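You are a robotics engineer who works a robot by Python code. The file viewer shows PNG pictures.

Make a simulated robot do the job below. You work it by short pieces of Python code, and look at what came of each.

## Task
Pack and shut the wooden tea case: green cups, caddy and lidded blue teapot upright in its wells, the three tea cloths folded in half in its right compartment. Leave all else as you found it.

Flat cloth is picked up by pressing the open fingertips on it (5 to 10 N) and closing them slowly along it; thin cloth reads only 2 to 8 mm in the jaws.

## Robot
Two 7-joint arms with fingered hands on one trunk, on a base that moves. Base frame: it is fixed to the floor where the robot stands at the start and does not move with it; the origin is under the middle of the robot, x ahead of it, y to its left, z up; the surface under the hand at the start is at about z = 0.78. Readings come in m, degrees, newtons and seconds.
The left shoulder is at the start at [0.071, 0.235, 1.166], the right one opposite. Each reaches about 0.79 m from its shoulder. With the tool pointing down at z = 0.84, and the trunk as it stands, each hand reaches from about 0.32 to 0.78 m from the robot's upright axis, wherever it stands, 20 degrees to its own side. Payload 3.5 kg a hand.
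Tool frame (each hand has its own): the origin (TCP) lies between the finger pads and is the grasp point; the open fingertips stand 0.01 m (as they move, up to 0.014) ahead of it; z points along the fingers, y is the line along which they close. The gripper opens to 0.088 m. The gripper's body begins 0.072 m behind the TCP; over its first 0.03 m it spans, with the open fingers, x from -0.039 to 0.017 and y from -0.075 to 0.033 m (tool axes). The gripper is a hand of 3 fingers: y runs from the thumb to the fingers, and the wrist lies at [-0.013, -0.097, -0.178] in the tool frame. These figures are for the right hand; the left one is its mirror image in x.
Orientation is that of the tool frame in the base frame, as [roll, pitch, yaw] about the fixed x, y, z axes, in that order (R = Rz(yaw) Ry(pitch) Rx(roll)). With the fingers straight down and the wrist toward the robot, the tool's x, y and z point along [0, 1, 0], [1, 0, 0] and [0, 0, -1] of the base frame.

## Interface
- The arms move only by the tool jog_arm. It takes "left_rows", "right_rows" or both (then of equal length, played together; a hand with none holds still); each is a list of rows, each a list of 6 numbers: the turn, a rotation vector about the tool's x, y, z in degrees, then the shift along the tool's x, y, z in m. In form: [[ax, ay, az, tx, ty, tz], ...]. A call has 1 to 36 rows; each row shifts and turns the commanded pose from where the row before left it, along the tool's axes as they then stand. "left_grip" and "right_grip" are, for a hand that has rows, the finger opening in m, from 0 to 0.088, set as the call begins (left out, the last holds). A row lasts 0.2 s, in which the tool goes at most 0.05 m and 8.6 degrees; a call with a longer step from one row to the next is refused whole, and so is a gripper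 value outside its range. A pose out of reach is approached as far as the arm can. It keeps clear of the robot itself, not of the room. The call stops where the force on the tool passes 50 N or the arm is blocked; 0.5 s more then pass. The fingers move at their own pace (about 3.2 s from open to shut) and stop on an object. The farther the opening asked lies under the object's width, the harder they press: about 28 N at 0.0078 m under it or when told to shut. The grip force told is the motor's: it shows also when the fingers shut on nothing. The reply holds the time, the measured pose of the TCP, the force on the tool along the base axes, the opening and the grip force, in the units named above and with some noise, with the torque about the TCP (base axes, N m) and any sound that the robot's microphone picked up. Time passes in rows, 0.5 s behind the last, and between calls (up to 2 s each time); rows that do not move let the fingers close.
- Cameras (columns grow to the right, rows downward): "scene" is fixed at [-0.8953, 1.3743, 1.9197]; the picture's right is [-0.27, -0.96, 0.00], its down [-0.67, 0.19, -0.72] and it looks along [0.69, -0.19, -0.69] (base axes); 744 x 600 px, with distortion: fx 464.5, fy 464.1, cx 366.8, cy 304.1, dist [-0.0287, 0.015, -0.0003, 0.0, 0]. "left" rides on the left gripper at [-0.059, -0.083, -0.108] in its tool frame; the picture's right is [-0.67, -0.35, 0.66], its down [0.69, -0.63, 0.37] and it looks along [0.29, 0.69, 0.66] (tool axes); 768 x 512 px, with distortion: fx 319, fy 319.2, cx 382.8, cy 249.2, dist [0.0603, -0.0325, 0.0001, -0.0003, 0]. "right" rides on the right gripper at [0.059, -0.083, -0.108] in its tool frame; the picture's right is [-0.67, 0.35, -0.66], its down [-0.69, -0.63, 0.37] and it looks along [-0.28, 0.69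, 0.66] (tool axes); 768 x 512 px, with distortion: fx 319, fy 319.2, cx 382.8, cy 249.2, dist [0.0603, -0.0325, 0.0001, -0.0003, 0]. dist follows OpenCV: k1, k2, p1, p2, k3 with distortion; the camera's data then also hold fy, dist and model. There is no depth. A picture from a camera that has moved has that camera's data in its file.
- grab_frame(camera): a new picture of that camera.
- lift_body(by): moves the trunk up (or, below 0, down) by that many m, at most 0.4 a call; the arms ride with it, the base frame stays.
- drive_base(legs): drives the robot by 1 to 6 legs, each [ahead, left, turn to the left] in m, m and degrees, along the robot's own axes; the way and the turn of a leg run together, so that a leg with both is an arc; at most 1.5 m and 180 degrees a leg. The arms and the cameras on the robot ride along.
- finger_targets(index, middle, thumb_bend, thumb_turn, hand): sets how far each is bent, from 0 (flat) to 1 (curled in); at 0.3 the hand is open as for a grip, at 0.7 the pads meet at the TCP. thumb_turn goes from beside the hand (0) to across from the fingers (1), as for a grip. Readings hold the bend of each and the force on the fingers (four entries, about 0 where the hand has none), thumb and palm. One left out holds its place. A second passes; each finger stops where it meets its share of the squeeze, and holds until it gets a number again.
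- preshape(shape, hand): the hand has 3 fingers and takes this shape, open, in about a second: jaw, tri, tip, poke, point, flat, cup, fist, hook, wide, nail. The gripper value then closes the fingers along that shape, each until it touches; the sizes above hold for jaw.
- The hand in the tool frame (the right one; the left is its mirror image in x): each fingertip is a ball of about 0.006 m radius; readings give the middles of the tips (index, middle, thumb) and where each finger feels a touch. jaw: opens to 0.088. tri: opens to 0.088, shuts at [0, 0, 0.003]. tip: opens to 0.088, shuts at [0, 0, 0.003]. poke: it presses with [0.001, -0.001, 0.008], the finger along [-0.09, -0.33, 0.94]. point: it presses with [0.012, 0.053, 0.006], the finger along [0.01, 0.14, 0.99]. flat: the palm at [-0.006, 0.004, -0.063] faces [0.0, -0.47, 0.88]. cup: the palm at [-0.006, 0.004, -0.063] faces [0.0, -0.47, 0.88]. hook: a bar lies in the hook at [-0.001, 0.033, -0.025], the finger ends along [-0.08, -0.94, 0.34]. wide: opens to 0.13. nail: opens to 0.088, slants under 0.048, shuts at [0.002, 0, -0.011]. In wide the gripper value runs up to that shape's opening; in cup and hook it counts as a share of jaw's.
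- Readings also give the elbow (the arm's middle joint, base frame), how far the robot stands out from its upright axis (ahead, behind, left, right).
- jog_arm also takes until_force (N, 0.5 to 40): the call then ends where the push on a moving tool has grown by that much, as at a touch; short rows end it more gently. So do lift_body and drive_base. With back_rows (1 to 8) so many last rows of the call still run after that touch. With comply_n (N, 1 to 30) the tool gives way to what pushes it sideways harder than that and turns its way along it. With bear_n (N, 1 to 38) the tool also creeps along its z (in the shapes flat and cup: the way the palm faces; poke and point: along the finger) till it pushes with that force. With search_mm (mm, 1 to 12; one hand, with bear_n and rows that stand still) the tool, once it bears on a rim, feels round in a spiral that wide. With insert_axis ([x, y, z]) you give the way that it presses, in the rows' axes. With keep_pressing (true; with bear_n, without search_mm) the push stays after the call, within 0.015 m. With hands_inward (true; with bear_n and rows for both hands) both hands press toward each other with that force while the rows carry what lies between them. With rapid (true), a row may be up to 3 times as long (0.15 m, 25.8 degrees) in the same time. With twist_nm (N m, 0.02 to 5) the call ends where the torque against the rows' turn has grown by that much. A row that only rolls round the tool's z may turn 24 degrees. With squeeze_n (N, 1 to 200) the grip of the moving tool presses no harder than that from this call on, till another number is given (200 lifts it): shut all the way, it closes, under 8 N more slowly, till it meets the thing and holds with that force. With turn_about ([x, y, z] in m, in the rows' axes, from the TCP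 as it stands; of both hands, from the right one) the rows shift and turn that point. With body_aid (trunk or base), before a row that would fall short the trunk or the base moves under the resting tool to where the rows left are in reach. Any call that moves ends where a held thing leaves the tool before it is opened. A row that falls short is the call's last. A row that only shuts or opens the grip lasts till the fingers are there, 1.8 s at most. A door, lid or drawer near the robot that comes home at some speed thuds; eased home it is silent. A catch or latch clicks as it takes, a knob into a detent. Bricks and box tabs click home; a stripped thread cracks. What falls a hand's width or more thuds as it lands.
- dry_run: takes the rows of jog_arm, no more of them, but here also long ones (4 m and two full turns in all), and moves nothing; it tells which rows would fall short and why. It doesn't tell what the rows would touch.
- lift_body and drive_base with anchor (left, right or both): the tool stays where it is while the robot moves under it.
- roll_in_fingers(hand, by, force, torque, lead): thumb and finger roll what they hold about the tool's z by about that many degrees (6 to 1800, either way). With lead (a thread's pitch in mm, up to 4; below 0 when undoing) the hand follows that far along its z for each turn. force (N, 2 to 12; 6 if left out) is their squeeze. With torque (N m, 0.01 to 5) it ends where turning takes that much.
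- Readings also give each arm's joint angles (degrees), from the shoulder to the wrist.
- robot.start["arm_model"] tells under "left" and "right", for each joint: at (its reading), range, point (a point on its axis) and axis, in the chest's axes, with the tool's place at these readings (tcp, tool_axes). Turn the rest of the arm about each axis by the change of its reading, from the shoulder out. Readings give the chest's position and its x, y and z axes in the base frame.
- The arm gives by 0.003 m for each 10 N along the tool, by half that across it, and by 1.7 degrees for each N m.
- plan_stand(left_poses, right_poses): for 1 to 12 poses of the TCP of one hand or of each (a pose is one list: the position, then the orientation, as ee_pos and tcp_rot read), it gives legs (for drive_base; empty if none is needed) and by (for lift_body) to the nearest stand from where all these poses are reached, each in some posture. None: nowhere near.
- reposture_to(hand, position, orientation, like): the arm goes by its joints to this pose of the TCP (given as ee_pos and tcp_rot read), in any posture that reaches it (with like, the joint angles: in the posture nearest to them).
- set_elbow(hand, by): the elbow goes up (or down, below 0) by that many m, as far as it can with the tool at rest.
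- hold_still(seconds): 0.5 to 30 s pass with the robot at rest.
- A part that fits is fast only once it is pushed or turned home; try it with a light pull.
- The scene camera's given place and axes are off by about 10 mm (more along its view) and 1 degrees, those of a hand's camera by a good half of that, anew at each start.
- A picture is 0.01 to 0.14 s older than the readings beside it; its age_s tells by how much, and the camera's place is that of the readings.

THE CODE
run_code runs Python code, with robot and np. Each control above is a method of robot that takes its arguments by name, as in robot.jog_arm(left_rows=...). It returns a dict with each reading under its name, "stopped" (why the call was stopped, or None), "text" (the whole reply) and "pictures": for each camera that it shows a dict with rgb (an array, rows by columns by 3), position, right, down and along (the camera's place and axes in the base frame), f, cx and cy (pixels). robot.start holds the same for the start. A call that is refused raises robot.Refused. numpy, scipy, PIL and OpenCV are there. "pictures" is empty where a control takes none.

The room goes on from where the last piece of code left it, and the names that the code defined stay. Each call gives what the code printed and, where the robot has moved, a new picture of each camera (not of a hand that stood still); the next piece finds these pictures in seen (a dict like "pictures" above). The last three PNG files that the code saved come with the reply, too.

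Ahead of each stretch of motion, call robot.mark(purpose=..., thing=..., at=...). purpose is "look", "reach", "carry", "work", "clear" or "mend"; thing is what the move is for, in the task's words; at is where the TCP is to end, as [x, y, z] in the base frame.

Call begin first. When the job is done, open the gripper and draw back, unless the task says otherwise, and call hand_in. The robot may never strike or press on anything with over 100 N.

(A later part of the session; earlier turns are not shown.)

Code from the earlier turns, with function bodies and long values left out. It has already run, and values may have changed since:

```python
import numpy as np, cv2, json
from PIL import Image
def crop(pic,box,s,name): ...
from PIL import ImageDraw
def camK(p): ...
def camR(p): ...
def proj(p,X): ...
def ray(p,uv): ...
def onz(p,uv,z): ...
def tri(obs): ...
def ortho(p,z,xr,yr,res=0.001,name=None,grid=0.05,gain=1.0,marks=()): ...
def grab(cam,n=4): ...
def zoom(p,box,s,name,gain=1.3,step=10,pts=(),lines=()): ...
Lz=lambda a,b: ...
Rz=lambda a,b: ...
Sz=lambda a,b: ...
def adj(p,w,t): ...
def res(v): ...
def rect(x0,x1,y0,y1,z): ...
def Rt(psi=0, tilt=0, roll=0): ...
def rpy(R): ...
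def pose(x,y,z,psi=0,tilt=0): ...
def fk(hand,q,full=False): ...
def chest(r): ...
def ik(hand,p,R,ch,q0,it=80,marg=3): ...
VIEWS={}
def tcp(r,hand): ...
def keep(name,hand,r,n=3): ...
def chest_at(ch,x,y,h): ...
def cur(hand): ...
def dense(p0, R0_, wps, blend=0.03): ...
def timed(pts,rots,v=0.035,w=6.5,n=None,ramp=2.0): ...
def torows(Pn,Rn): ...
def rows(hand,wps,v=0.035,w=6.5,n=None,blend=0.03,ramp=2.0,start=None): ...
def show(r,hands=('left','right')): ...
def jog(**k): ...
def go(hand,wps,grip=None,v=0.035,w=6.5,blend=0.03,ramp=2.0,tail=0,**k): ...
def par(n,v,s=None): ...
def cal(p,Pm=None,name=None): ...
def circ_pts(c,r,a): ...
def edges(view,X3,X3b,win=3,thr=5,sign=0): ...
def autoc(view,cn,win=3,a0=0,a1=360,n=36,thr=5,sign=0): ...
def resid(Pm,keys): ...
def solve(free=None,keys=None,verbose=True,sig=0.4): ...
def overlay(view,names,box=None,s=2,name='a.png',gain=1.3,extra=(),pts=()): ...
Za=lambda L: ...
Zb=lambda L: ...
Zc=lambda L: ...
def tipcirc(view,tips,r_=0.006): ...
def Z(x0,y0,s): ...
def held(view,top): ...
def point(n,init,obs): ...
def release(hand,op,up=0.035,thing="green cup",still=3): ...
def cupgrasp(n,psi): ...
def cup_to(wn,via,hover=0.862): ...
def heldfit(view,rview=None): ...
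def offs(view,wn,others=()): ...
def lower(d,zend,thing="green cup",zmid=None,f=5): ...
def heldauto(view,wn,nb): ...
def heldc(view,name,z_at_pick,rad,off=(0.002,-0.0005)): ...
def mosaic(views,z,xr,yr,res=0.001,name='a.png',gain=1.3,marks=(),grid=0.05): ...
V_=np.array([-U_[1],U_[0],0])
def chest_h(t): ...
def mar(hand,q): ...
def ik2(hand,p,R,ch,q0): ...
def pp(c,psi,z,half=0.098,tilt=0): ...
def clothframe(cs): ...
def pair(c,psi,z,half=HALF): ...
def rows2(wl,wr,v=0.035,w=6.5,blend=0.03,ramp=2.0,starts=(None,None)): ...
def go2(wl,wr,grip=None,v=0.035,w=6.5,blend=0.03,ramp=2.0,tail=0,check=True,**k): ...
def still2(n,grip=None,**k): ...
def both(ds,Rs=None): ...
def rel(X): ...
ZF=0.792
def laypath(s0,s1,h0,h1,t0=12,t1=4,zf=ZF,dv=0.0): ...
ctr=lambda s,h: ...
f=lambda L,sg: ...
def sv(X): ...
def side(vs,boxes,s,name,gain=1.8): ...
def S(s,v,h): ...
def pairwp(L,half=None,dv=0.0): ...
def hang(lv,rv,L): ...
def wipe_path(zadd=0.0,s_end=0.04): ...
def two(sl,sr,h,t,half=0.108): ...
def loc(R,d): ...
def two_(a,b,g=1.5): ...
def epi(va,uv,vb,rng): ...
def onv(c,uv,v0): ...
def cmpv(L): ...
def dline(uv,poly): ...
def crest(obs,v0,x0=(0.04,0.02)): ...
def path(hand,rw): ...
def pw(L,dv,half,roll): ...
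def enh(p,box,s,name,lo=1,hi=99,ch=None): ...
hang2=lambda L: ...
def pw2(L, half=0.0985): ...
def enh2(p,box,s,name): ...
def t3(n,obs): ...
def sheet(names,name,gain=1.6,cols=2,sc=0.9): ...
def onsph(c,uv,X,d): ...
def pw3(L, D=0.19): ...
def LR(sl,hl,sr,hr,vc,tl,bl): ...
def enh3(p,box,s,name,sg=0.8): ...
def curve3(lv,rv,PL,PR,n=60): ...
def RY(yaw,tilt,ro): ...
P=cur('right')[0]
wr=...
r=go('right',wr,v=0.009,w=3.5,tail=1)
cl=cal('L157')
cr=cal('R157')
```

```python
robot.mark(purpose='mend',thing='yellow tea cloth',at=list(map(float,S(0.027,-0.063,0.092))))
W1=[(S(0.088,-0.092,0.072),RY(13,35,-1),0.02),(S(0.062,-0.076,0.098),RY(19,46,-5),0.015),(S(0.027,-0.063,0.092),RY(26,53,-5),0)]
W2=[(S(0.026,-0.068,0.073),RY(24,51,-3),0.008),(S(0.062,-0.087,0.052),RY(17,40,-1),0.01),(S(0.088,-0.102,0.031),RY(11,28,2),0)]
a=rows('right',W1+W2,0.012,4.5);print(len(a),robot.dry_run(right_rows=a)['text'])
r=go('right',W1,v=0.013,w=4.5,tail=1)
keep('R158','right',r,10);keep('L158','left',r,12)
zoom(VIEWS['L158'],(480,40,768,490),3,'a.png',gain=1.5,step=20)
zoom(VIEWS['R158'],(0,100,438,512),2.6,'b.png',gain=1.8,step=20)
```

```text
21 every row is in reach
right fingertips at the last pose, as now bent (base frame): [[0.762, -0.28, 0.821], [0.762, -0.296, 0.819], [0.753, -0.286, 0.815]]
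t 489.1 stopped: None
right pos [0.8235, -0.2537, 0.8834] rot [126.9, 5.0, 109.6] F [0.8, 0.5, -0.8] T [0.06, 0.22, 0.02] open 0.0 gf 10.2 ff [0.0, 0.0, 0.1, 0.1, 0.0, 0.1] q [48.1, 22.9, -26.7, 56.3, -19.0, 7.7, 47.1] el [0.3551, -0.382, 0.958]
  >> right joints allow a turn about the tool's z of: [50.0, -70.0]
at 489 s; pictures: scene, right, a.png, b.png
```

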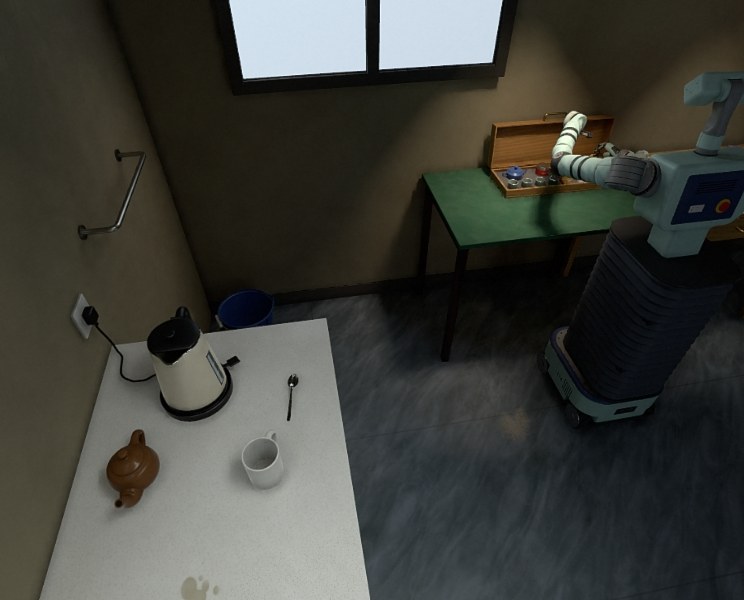

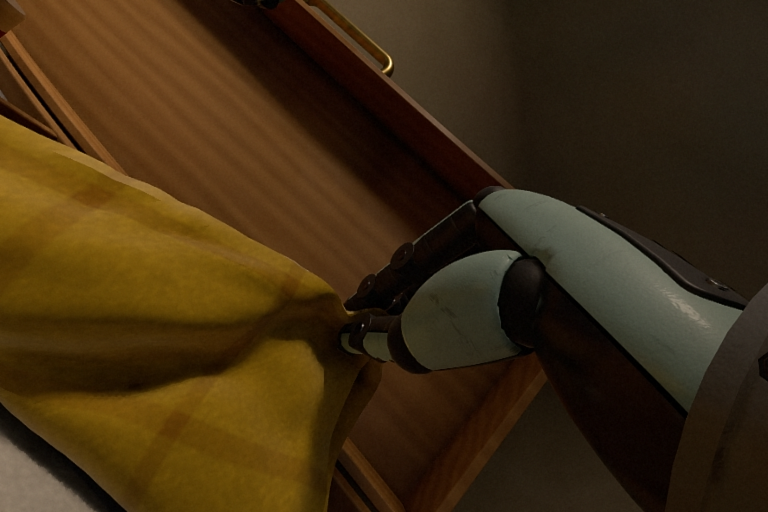

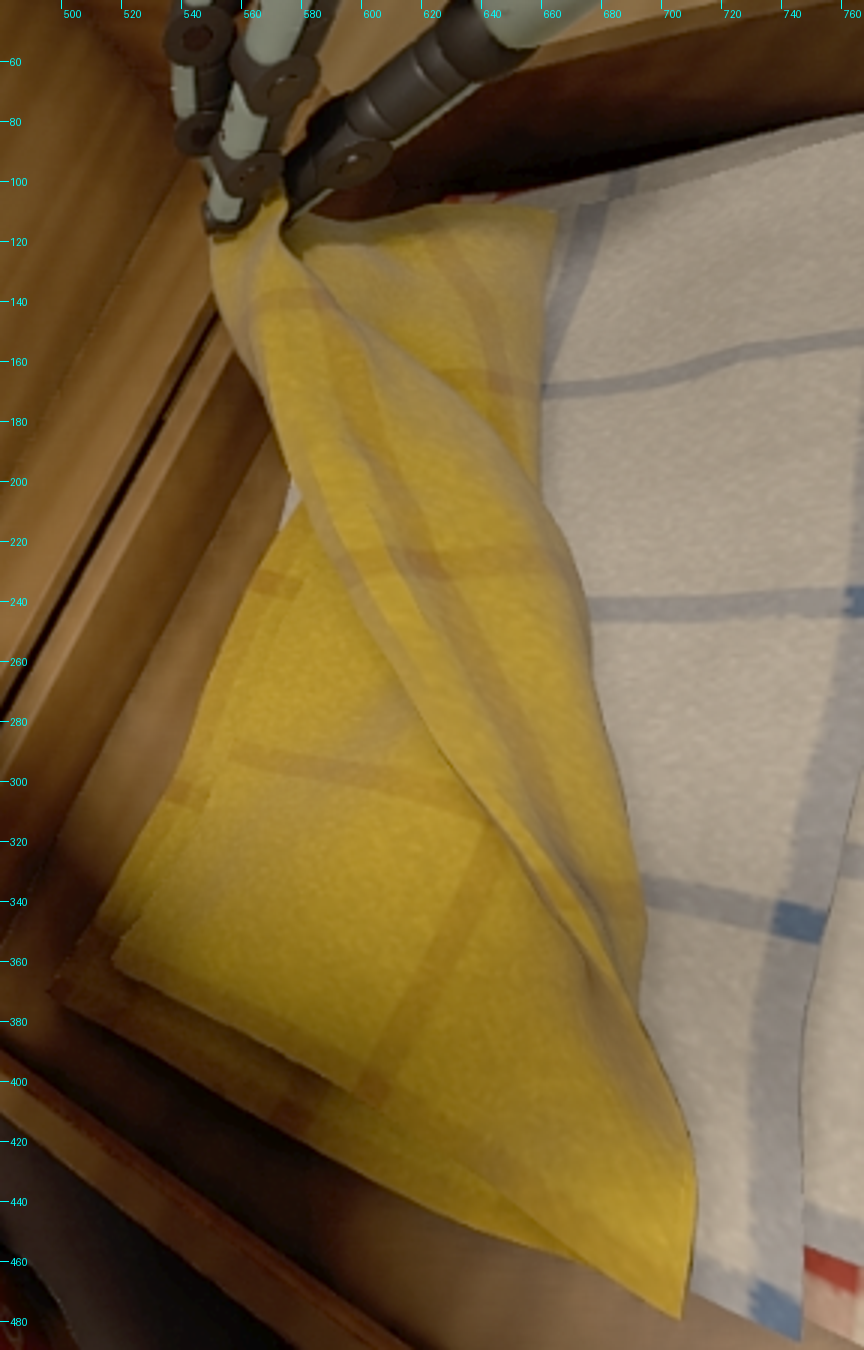

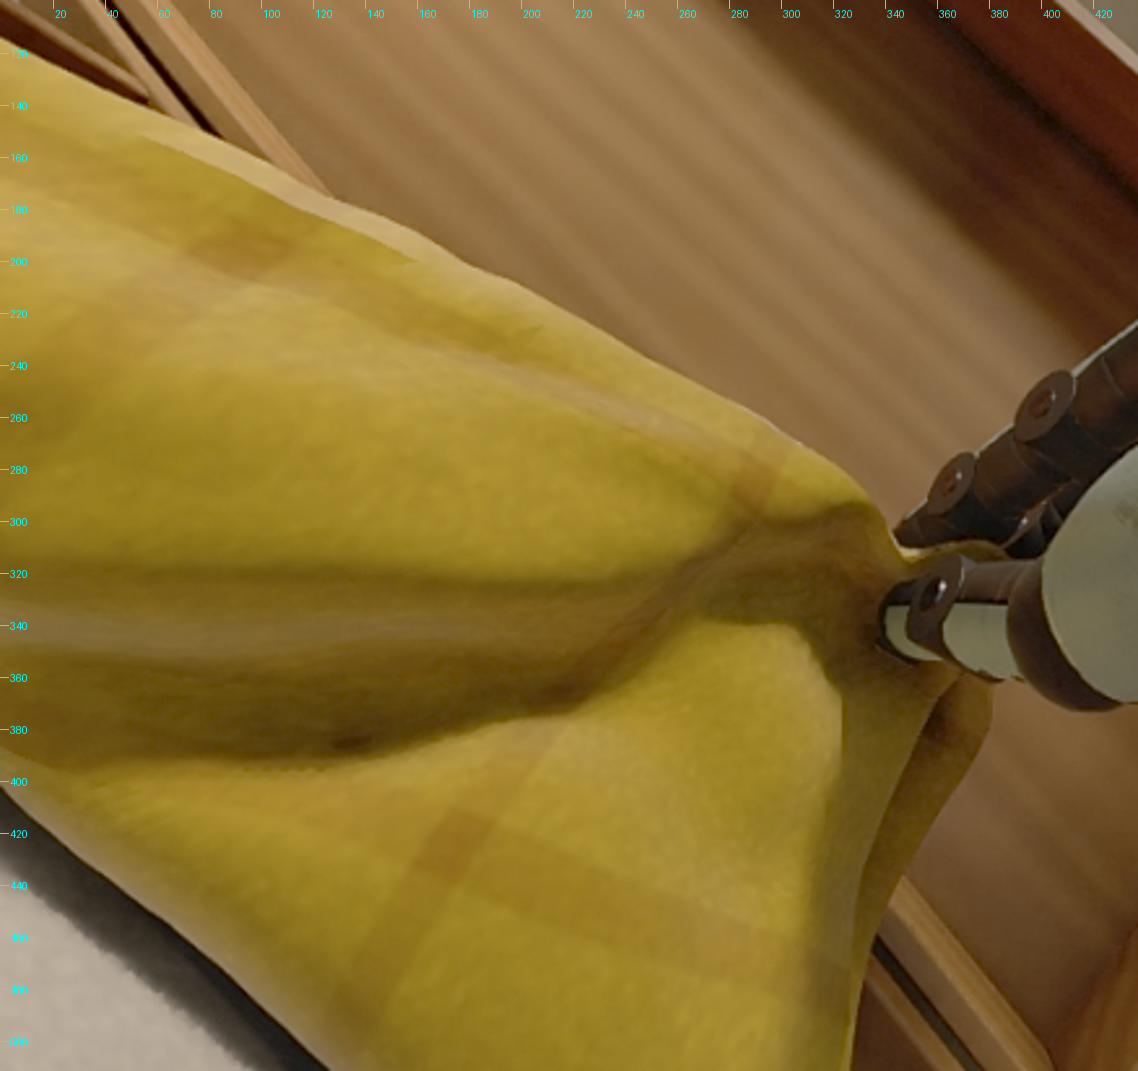

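```python
robot.mark(purpose='mend',thing='yellow tea cloth',at=list(map(float,S(0.088,-0.102,0.031))))
r=go('right',W2,v=0.009,w=3.5,tail=1)
keep('R159','right',r,8);keep('L159','left',r,12)
zoom(VIEWS['L159'],(480,40,768,490),3,'a.png',gain=1.5,step=20)
zoom(VIEWS['L159'],(580,50,768,240),6.5,'b.png',gain=1.3,step=10)
enh3(VIEWS['L159'],(580,50,768,240),6.5,'c.png')
```

```text
t 492.4 stopped: None
right pos [0.7594, -0.2873, 0.8232] rot [152.2, -2.0, 95.0] F [0.3, 1.0, 0.5] T [0.0, 0.42, 0.02] open 0.0 gf 9.8 ff [0.0, 0.1, 0.1, 0.1, 0.0, 0.1] q [46.4, 36.6, -44.0, 77.2, 15.5, -36.7, 64.6] el [0.333, -0.443, 0.976]
  >> right joints allow a turn about the tool's z of: [130.0, -90.0]
at 492 s; pictures: scene, right, a.png, b.png, c.png
```

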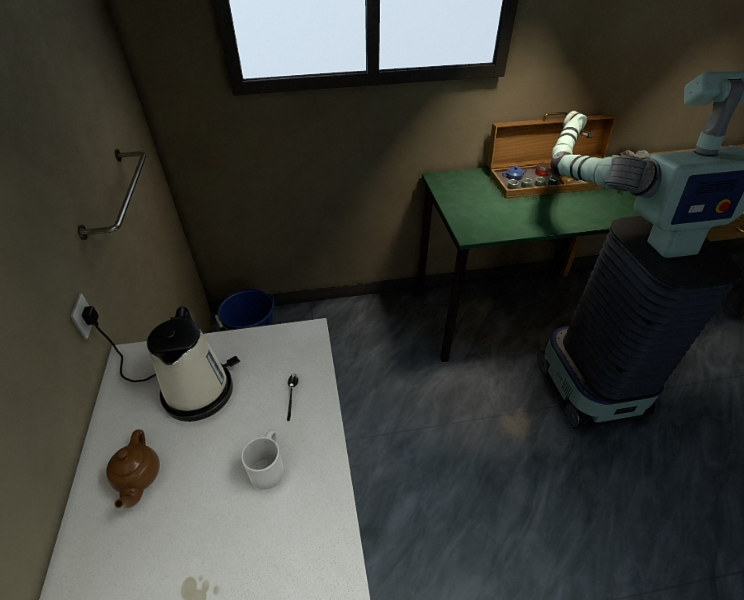

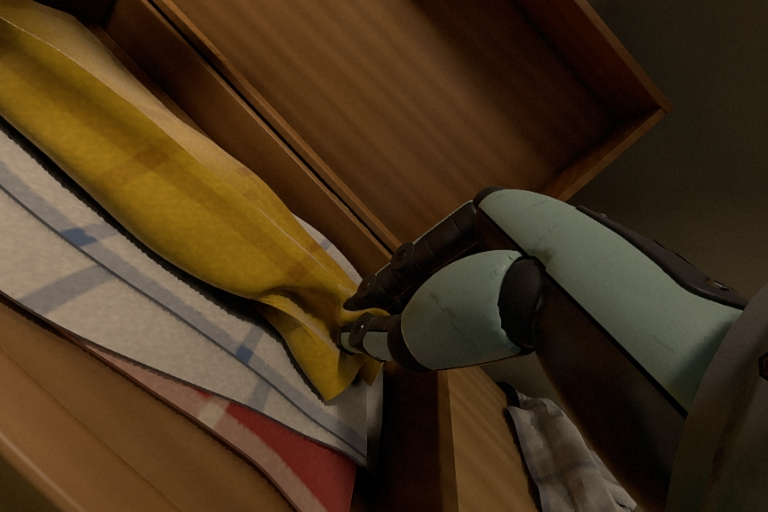

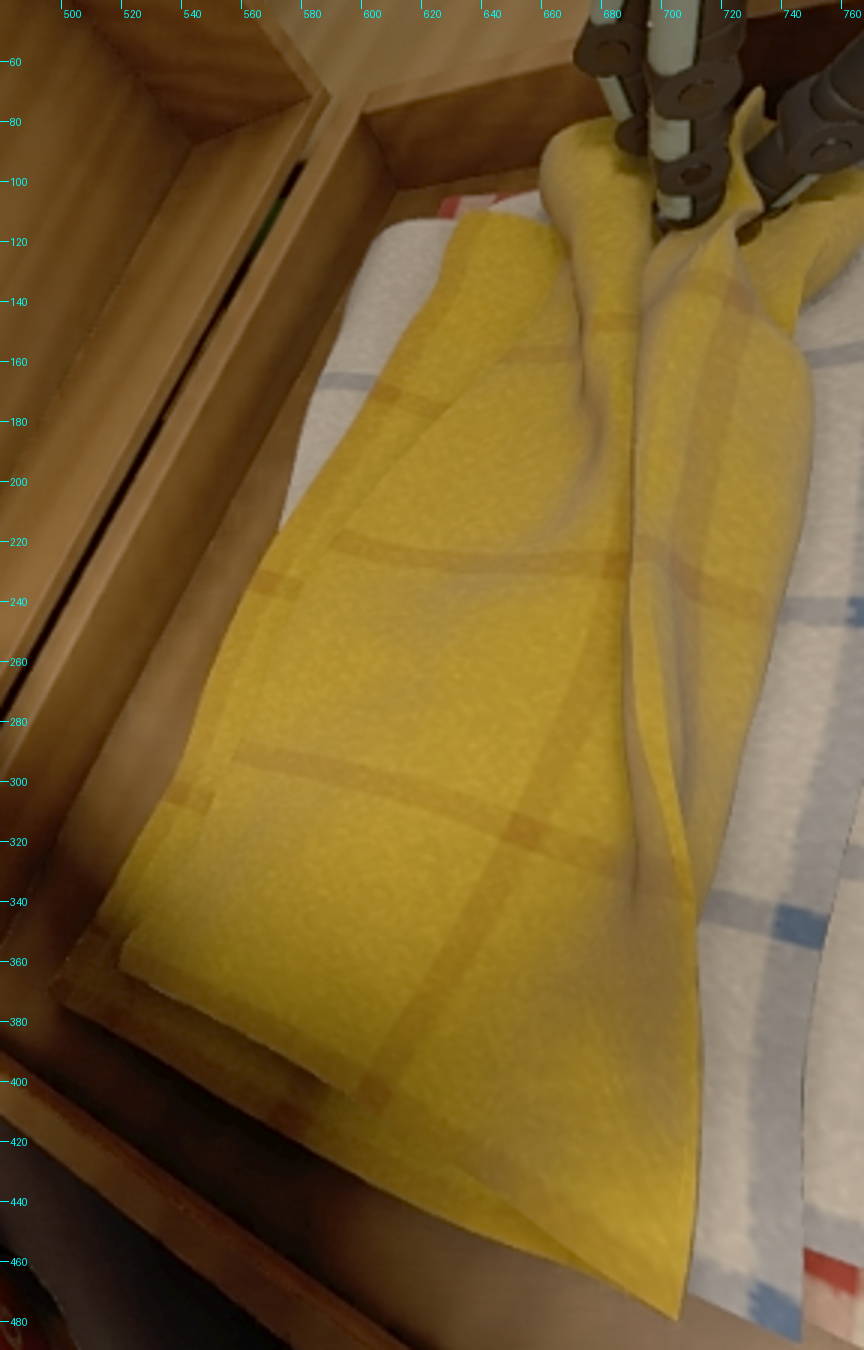

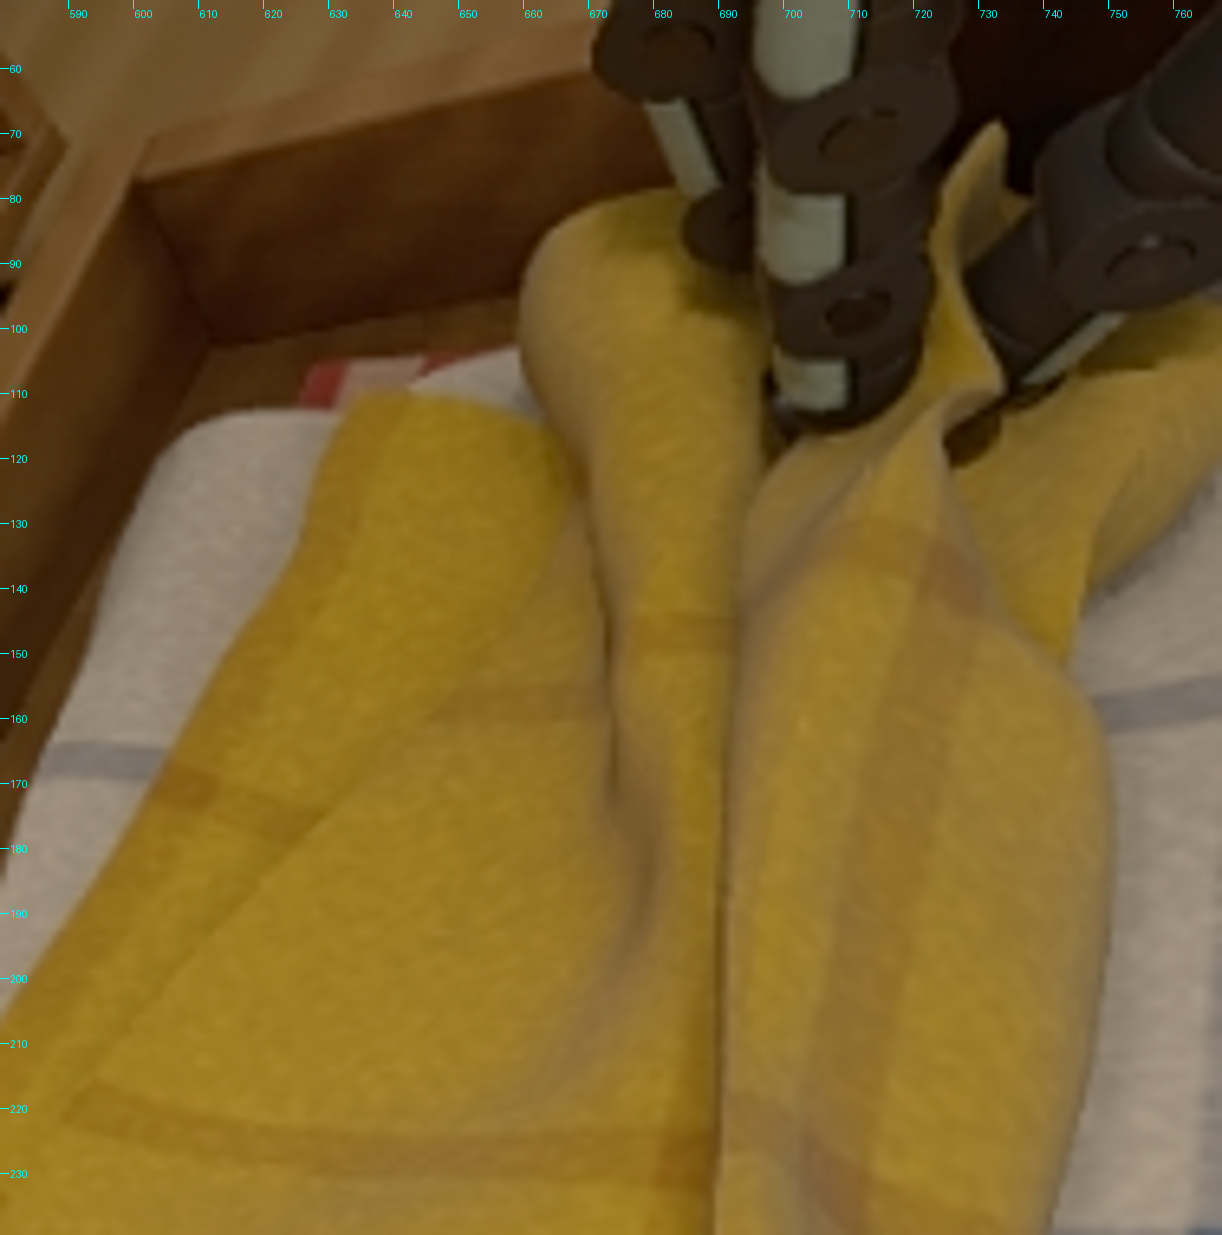

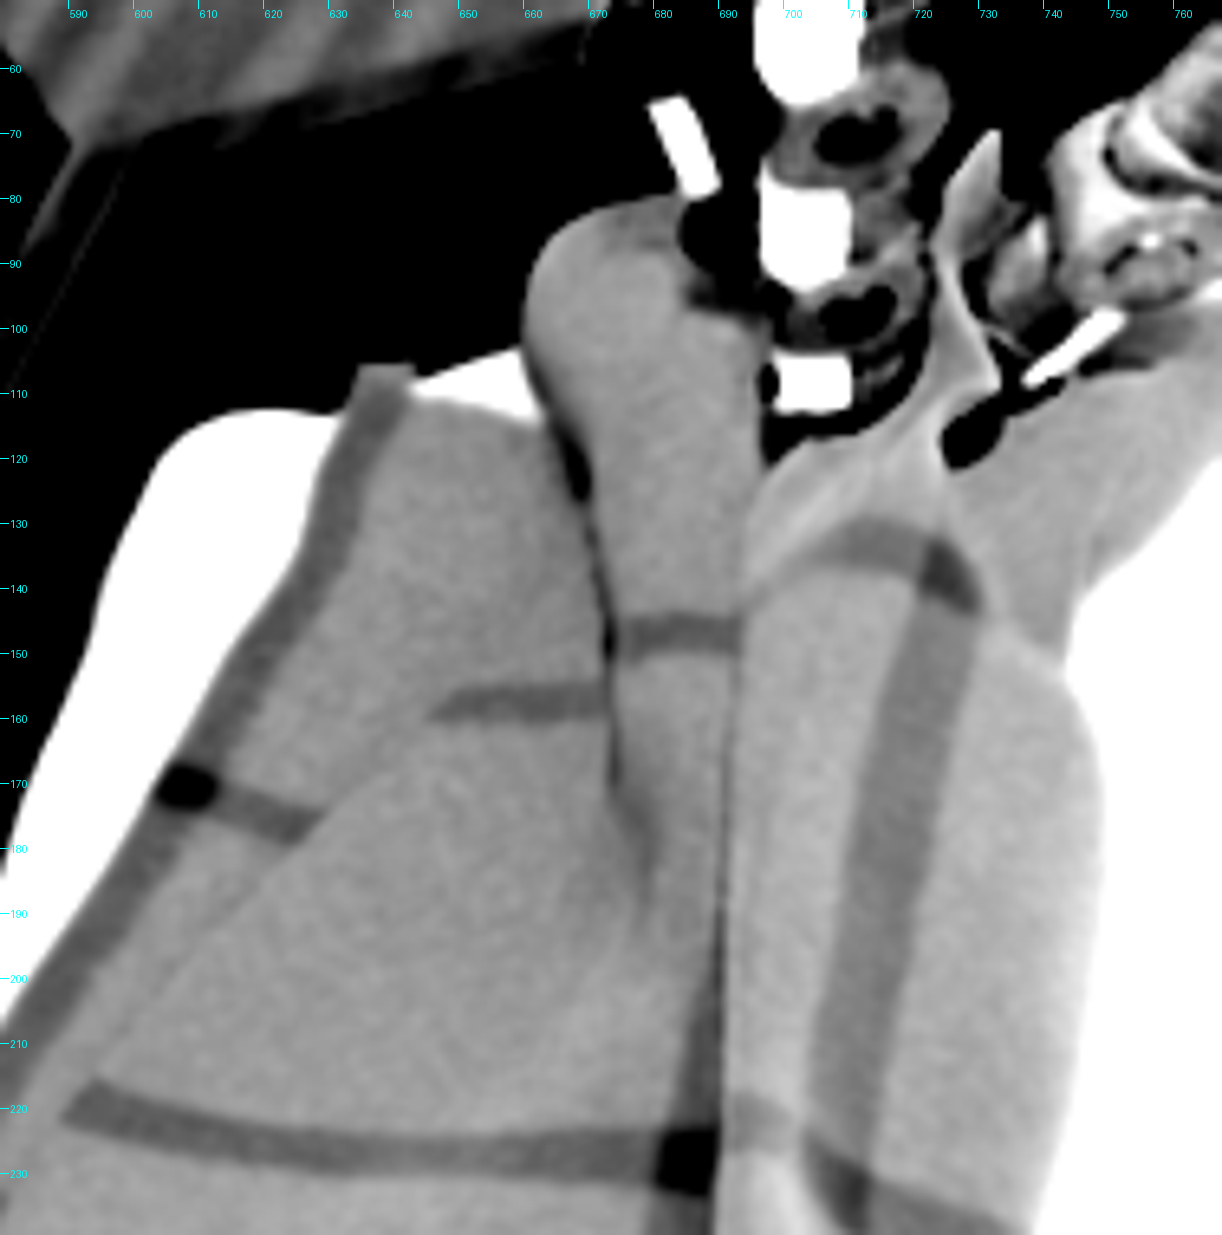

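```python
robot.mark(purpose='work',thing='yellow tea cloth',at=list(map(float,S(0.111,-0.105,0.029))))
r=go('right',[(S(0.111,-0.105,0.029),RY(5,18,3),0)],v=0.008,w=3.5)
keep('L160','left',r,8)
robot.mark(purpose='clear',thing='yellow tea cloth',at=list(map(float,S(0.118,-0.104,0.036))))
a=rows('right',[(S(0.116,-0.104,0.034),RY(3,11,3),0)],0.003,1.5);print(len(a))
r=jog(right_rows=a+[[0]*6]*max(0,7-len(a)),right_grip=0.04)
keep('R161','right',r,8);keep('L161','left',r,12)
zoom(VIEWS['L160'],(580,50,768,240),5,'a.png',gain=1.3,step=10)
zoom(VIEWS['L161'],(480,40,768,490),3,'b.png',gain=1.5,step=20)
zoom(VIEWS['R161'],(0,50,460,460),2.6,'c.png',gain=1.7,step=20)
```

```text
t 493.8 stopped: None
right pos [0.7364, -0.2872, 0.8211] rot [161.7, -3.0, 88.5] F [0.3, 0.1, -0.9] T [0.06, 0.11, 0.0] open 0.0 gf 10.0 ff [0.0, 0.0, 0.0, 0.0, 0.1, 0.0] q [47.0, 37.0, -43.2, 82.5, 28.3, -54.5, 67.9] el [0.335, -0.445, 0.979]
  >> right joints allow a turn about the tool's z of: [110.0, -30.0]
7
t 495.3 stopped: None
right pos [0.7305, -0.2862, 0.8261] rot [169.0, -3.0, 86.7] F [-1.0, 0.9, 0.4] T [0.09, 0.02, -0.05] open 0.0393 gf 0.1 ff [0.0, 0.0, 0.1, 0.0, 0.1, 0.0] q [50.2, 37.1, -43.2, 81.8, 39.8, -63.4, 66.7] el [0.348, -0.442, 0.991]
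  >> right joints allow a turn about the tool's z of: [100.0, -30.0]
at 495 s; pictures: scene, right, a.png, b.png, c.png
```

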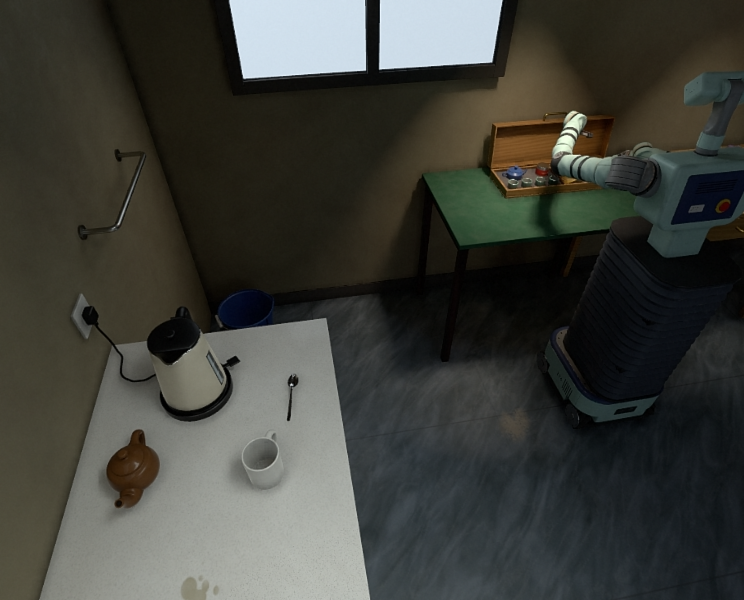

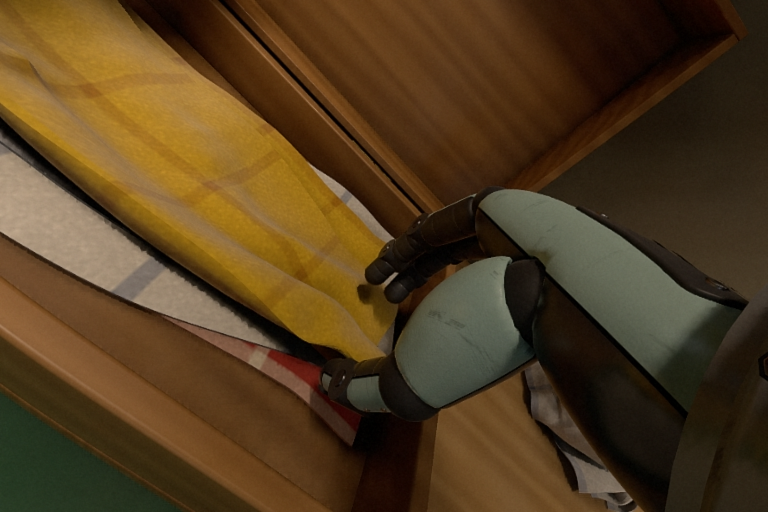

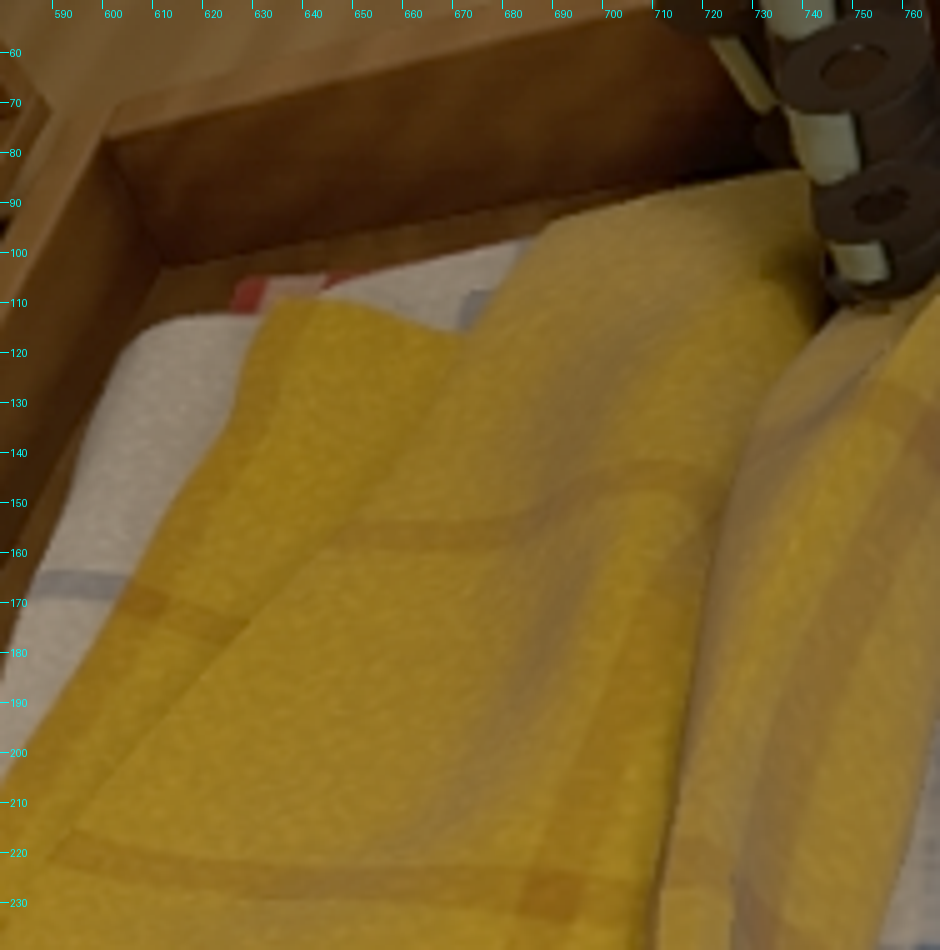

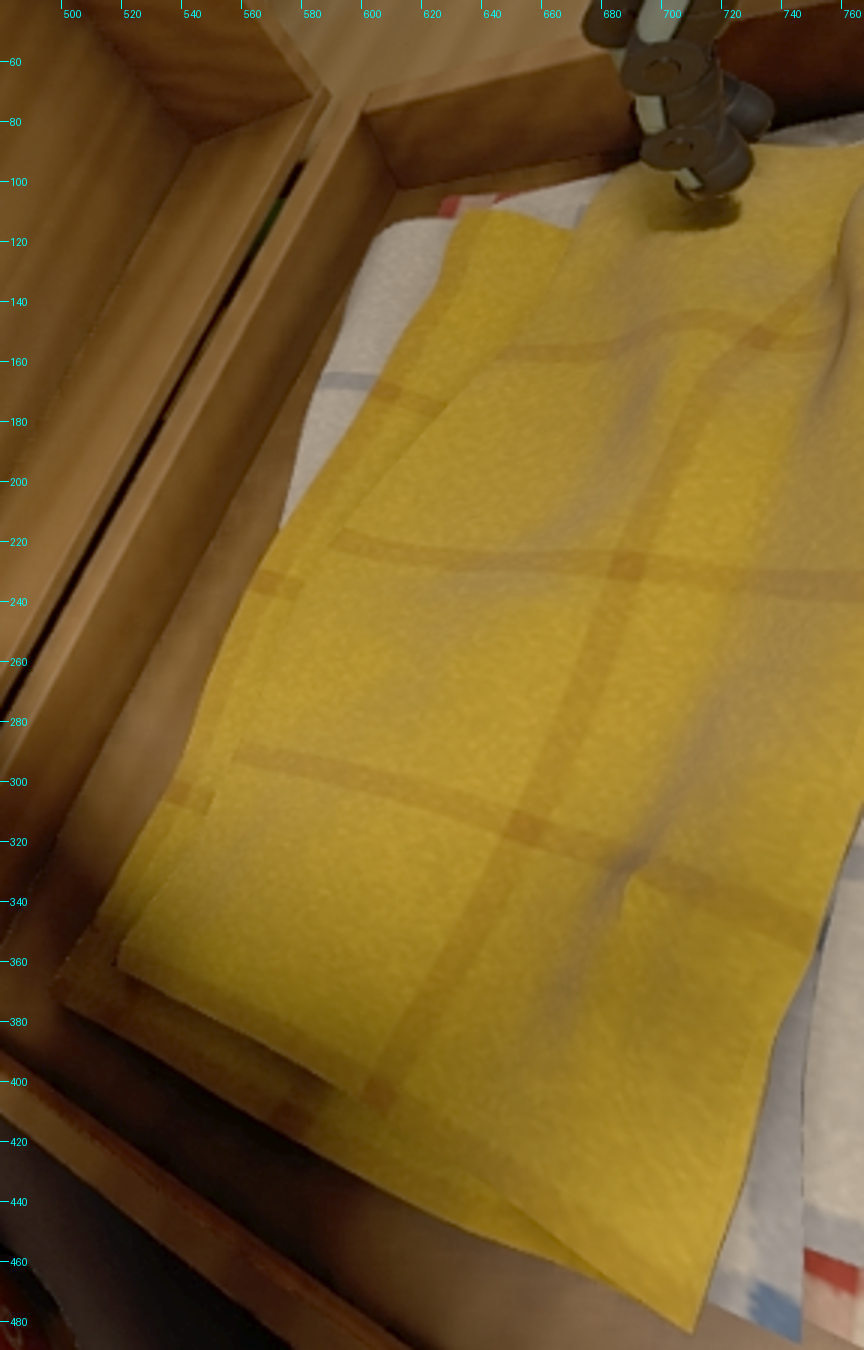

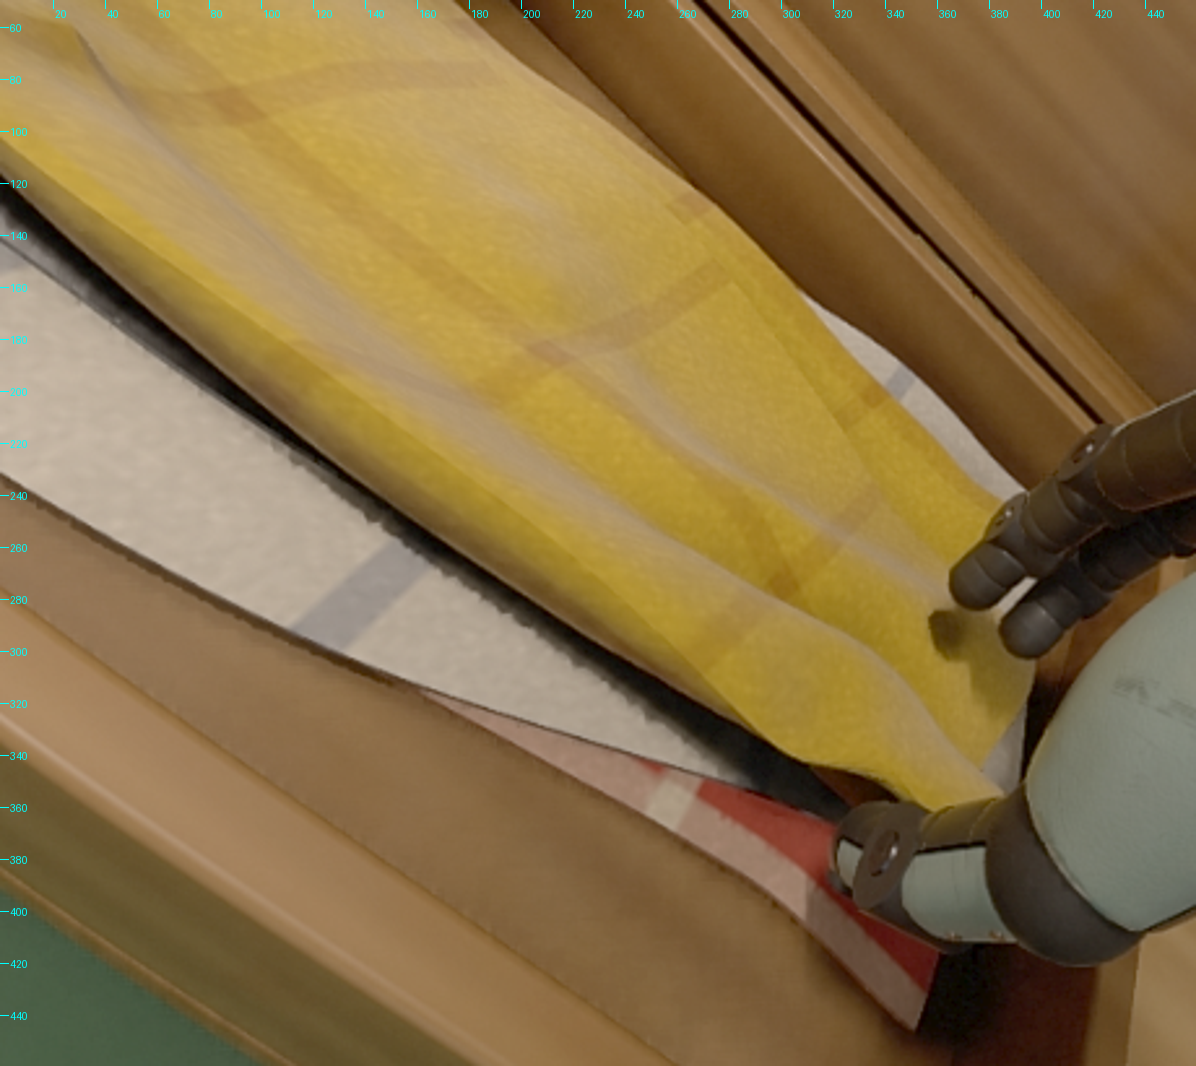

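```python
cl=cal('L161')
for n,uv in[('bottom corner',(633,110)),('top corner',(690,93)),('top L',(519,362)),('bottom L',(497,370))]:print(n,[sv(onz(cl,uv,ZF+h)[0]) for h in(0.004,0.012,0.016)])
def crops(L,name,s=4,cols=3):
    ims=[]
    for n,box in L:
        zoom(VIEWS[n],box,s,'t.png',gain=1.6,step=20);I=Image.open('t.png').copy();ImageDraw.Draw(I).text((30,30),n,fill=(255,0,255));ims.append(I)
    W=max(i.size[0] for i in ims);H=max(i.size[1] for i in ims);o=Image.new('RGB',(W*cols,H*((len(ims)+cols-1)//cols)))
    for i,I in enumerate(ims):o.paste(I,((i%cols)*W,(i//cols)*H))
    o.save(name)
import os
crops([('L155',(85,70,235,220)),('L161',(130,110,280,260)),('L149',(160,70,310,220)),('R158',(290,0,440,150)),('R150',(150,0,300,150)),('L152',(40,0,190,150))],'a.png',s=3.4)
os.remove('t.png')
```

```text
bottom corner [array([ 0.025, -0.128,  0.004]), array([ 0.03 , -0.12 ,  0.012]), array([ 0.032, -0.116,  0.016])]
top corner [array([ 0.061, -0.136,  0.004]), array([ 0.064, -0.128,  0.012]), array([ 0.066, -0.124,  0.016])]
top L [array([0.036, 0.111, 0.004]), array([0.04 , 0.111, 0.012]), array([0.043, 0.111, 0.016])]
bottom L [array([0.023, 0.125, 0.004]), array([0.028, 0.124, 0.012]), array([0.03 , 0.124, 0.016])]
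at 495 s; pictures: a.png
```

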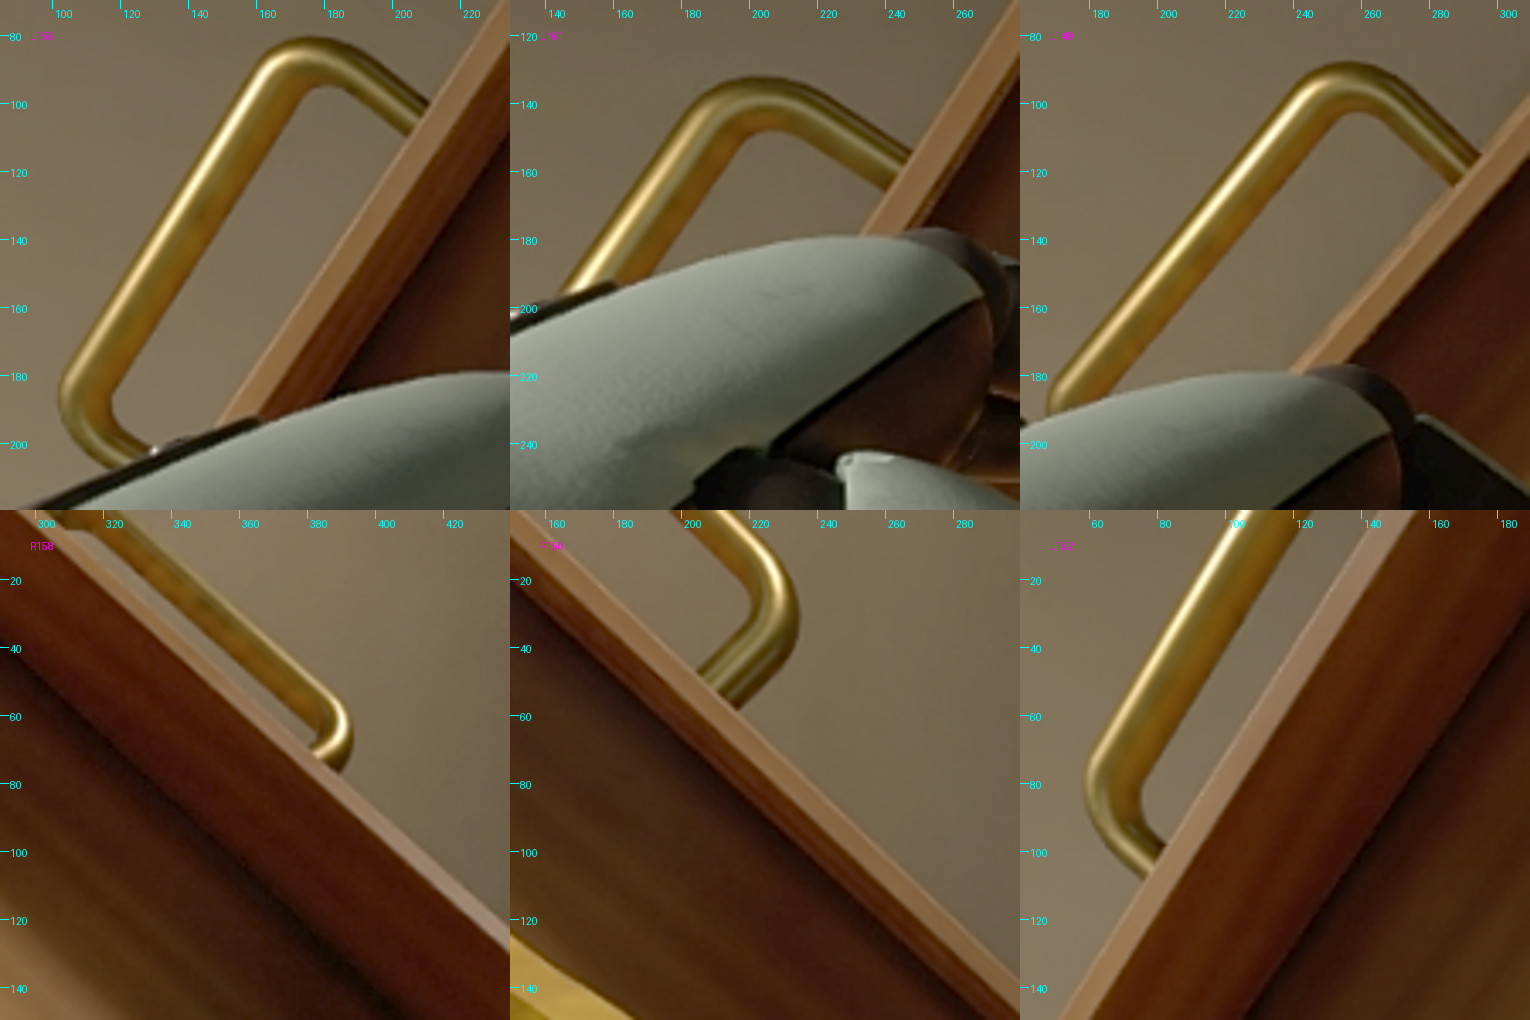

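```python
t3('right bend',[('L155',(176,88)),('L161',(203,140)),('L149',(255,95)),('R158',(388,67)),('R150',(228,29))])
t3('left bend',[('L155',(110,187)),('L152',(67,81))])
t3('lid top right outer',[('R151',(577,124)),('R152',(663,67)),('R153',(616,119)),('R157',(660,113)),('R159',(670,111)),('R154',(678,58)),('R161',(745,35)),('R148',(521,187))][:-1])
t3('lid hinge right',[('L156',(589,72)),('L155',(615,41))])
from scipy.optimize import least_squares
def fitline(obs,x0):
    def f(x):
        e=[]
        for v,uv in obs:
            c=cal(v);d=ray(c,uv)[0];o=np.array(c['position']);n=np.cross(d,V_);n/=np.linalg.norm(n);e.append((S(x[0],0,x[1])-o)@n)
        return e
    r=least_squares(f,x0);return r.x.round(4),np.round(r.fun,4)
print('bar',fitline([('L155',(140,137)),('L161',(170,170)),('L149',(210,143)),('R158',(350,29)),('L152',(90,38)),('R150',(208,3)),('L150',(345,211))],[-0.07,0.26]))
crops([('R152',(560,0,710,150)),('L156',(480,10,630,160)),('L155',(530,0,680,150)),('L150',(300,150,450,300)),('L149',(90,370,240,512)),('L155',(90,370,240,512))],'a.png',s=3.4)
ps=grab('scene',16);zoom(ps,(480,100,630,205),8,'b.png',gain=1.4,step=10)
```

```text
right bend [-0.066  0.092  0.254] 1.9
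left bend [-0.065  0.19   0.256] 0.2
lid top right outer [-0.039 -0.155  0.229] 2.4
lid hinge right [-0.013 -0.156  0.032] 0.1
bar (array([-0.0662,  0.2575]), array([ 0.0007, -0.0011,  0.    , -0.0002, -0.0001,  0.0001,  0.0006]))
at 495 s; pictures: t.png, a.png, b.png
```

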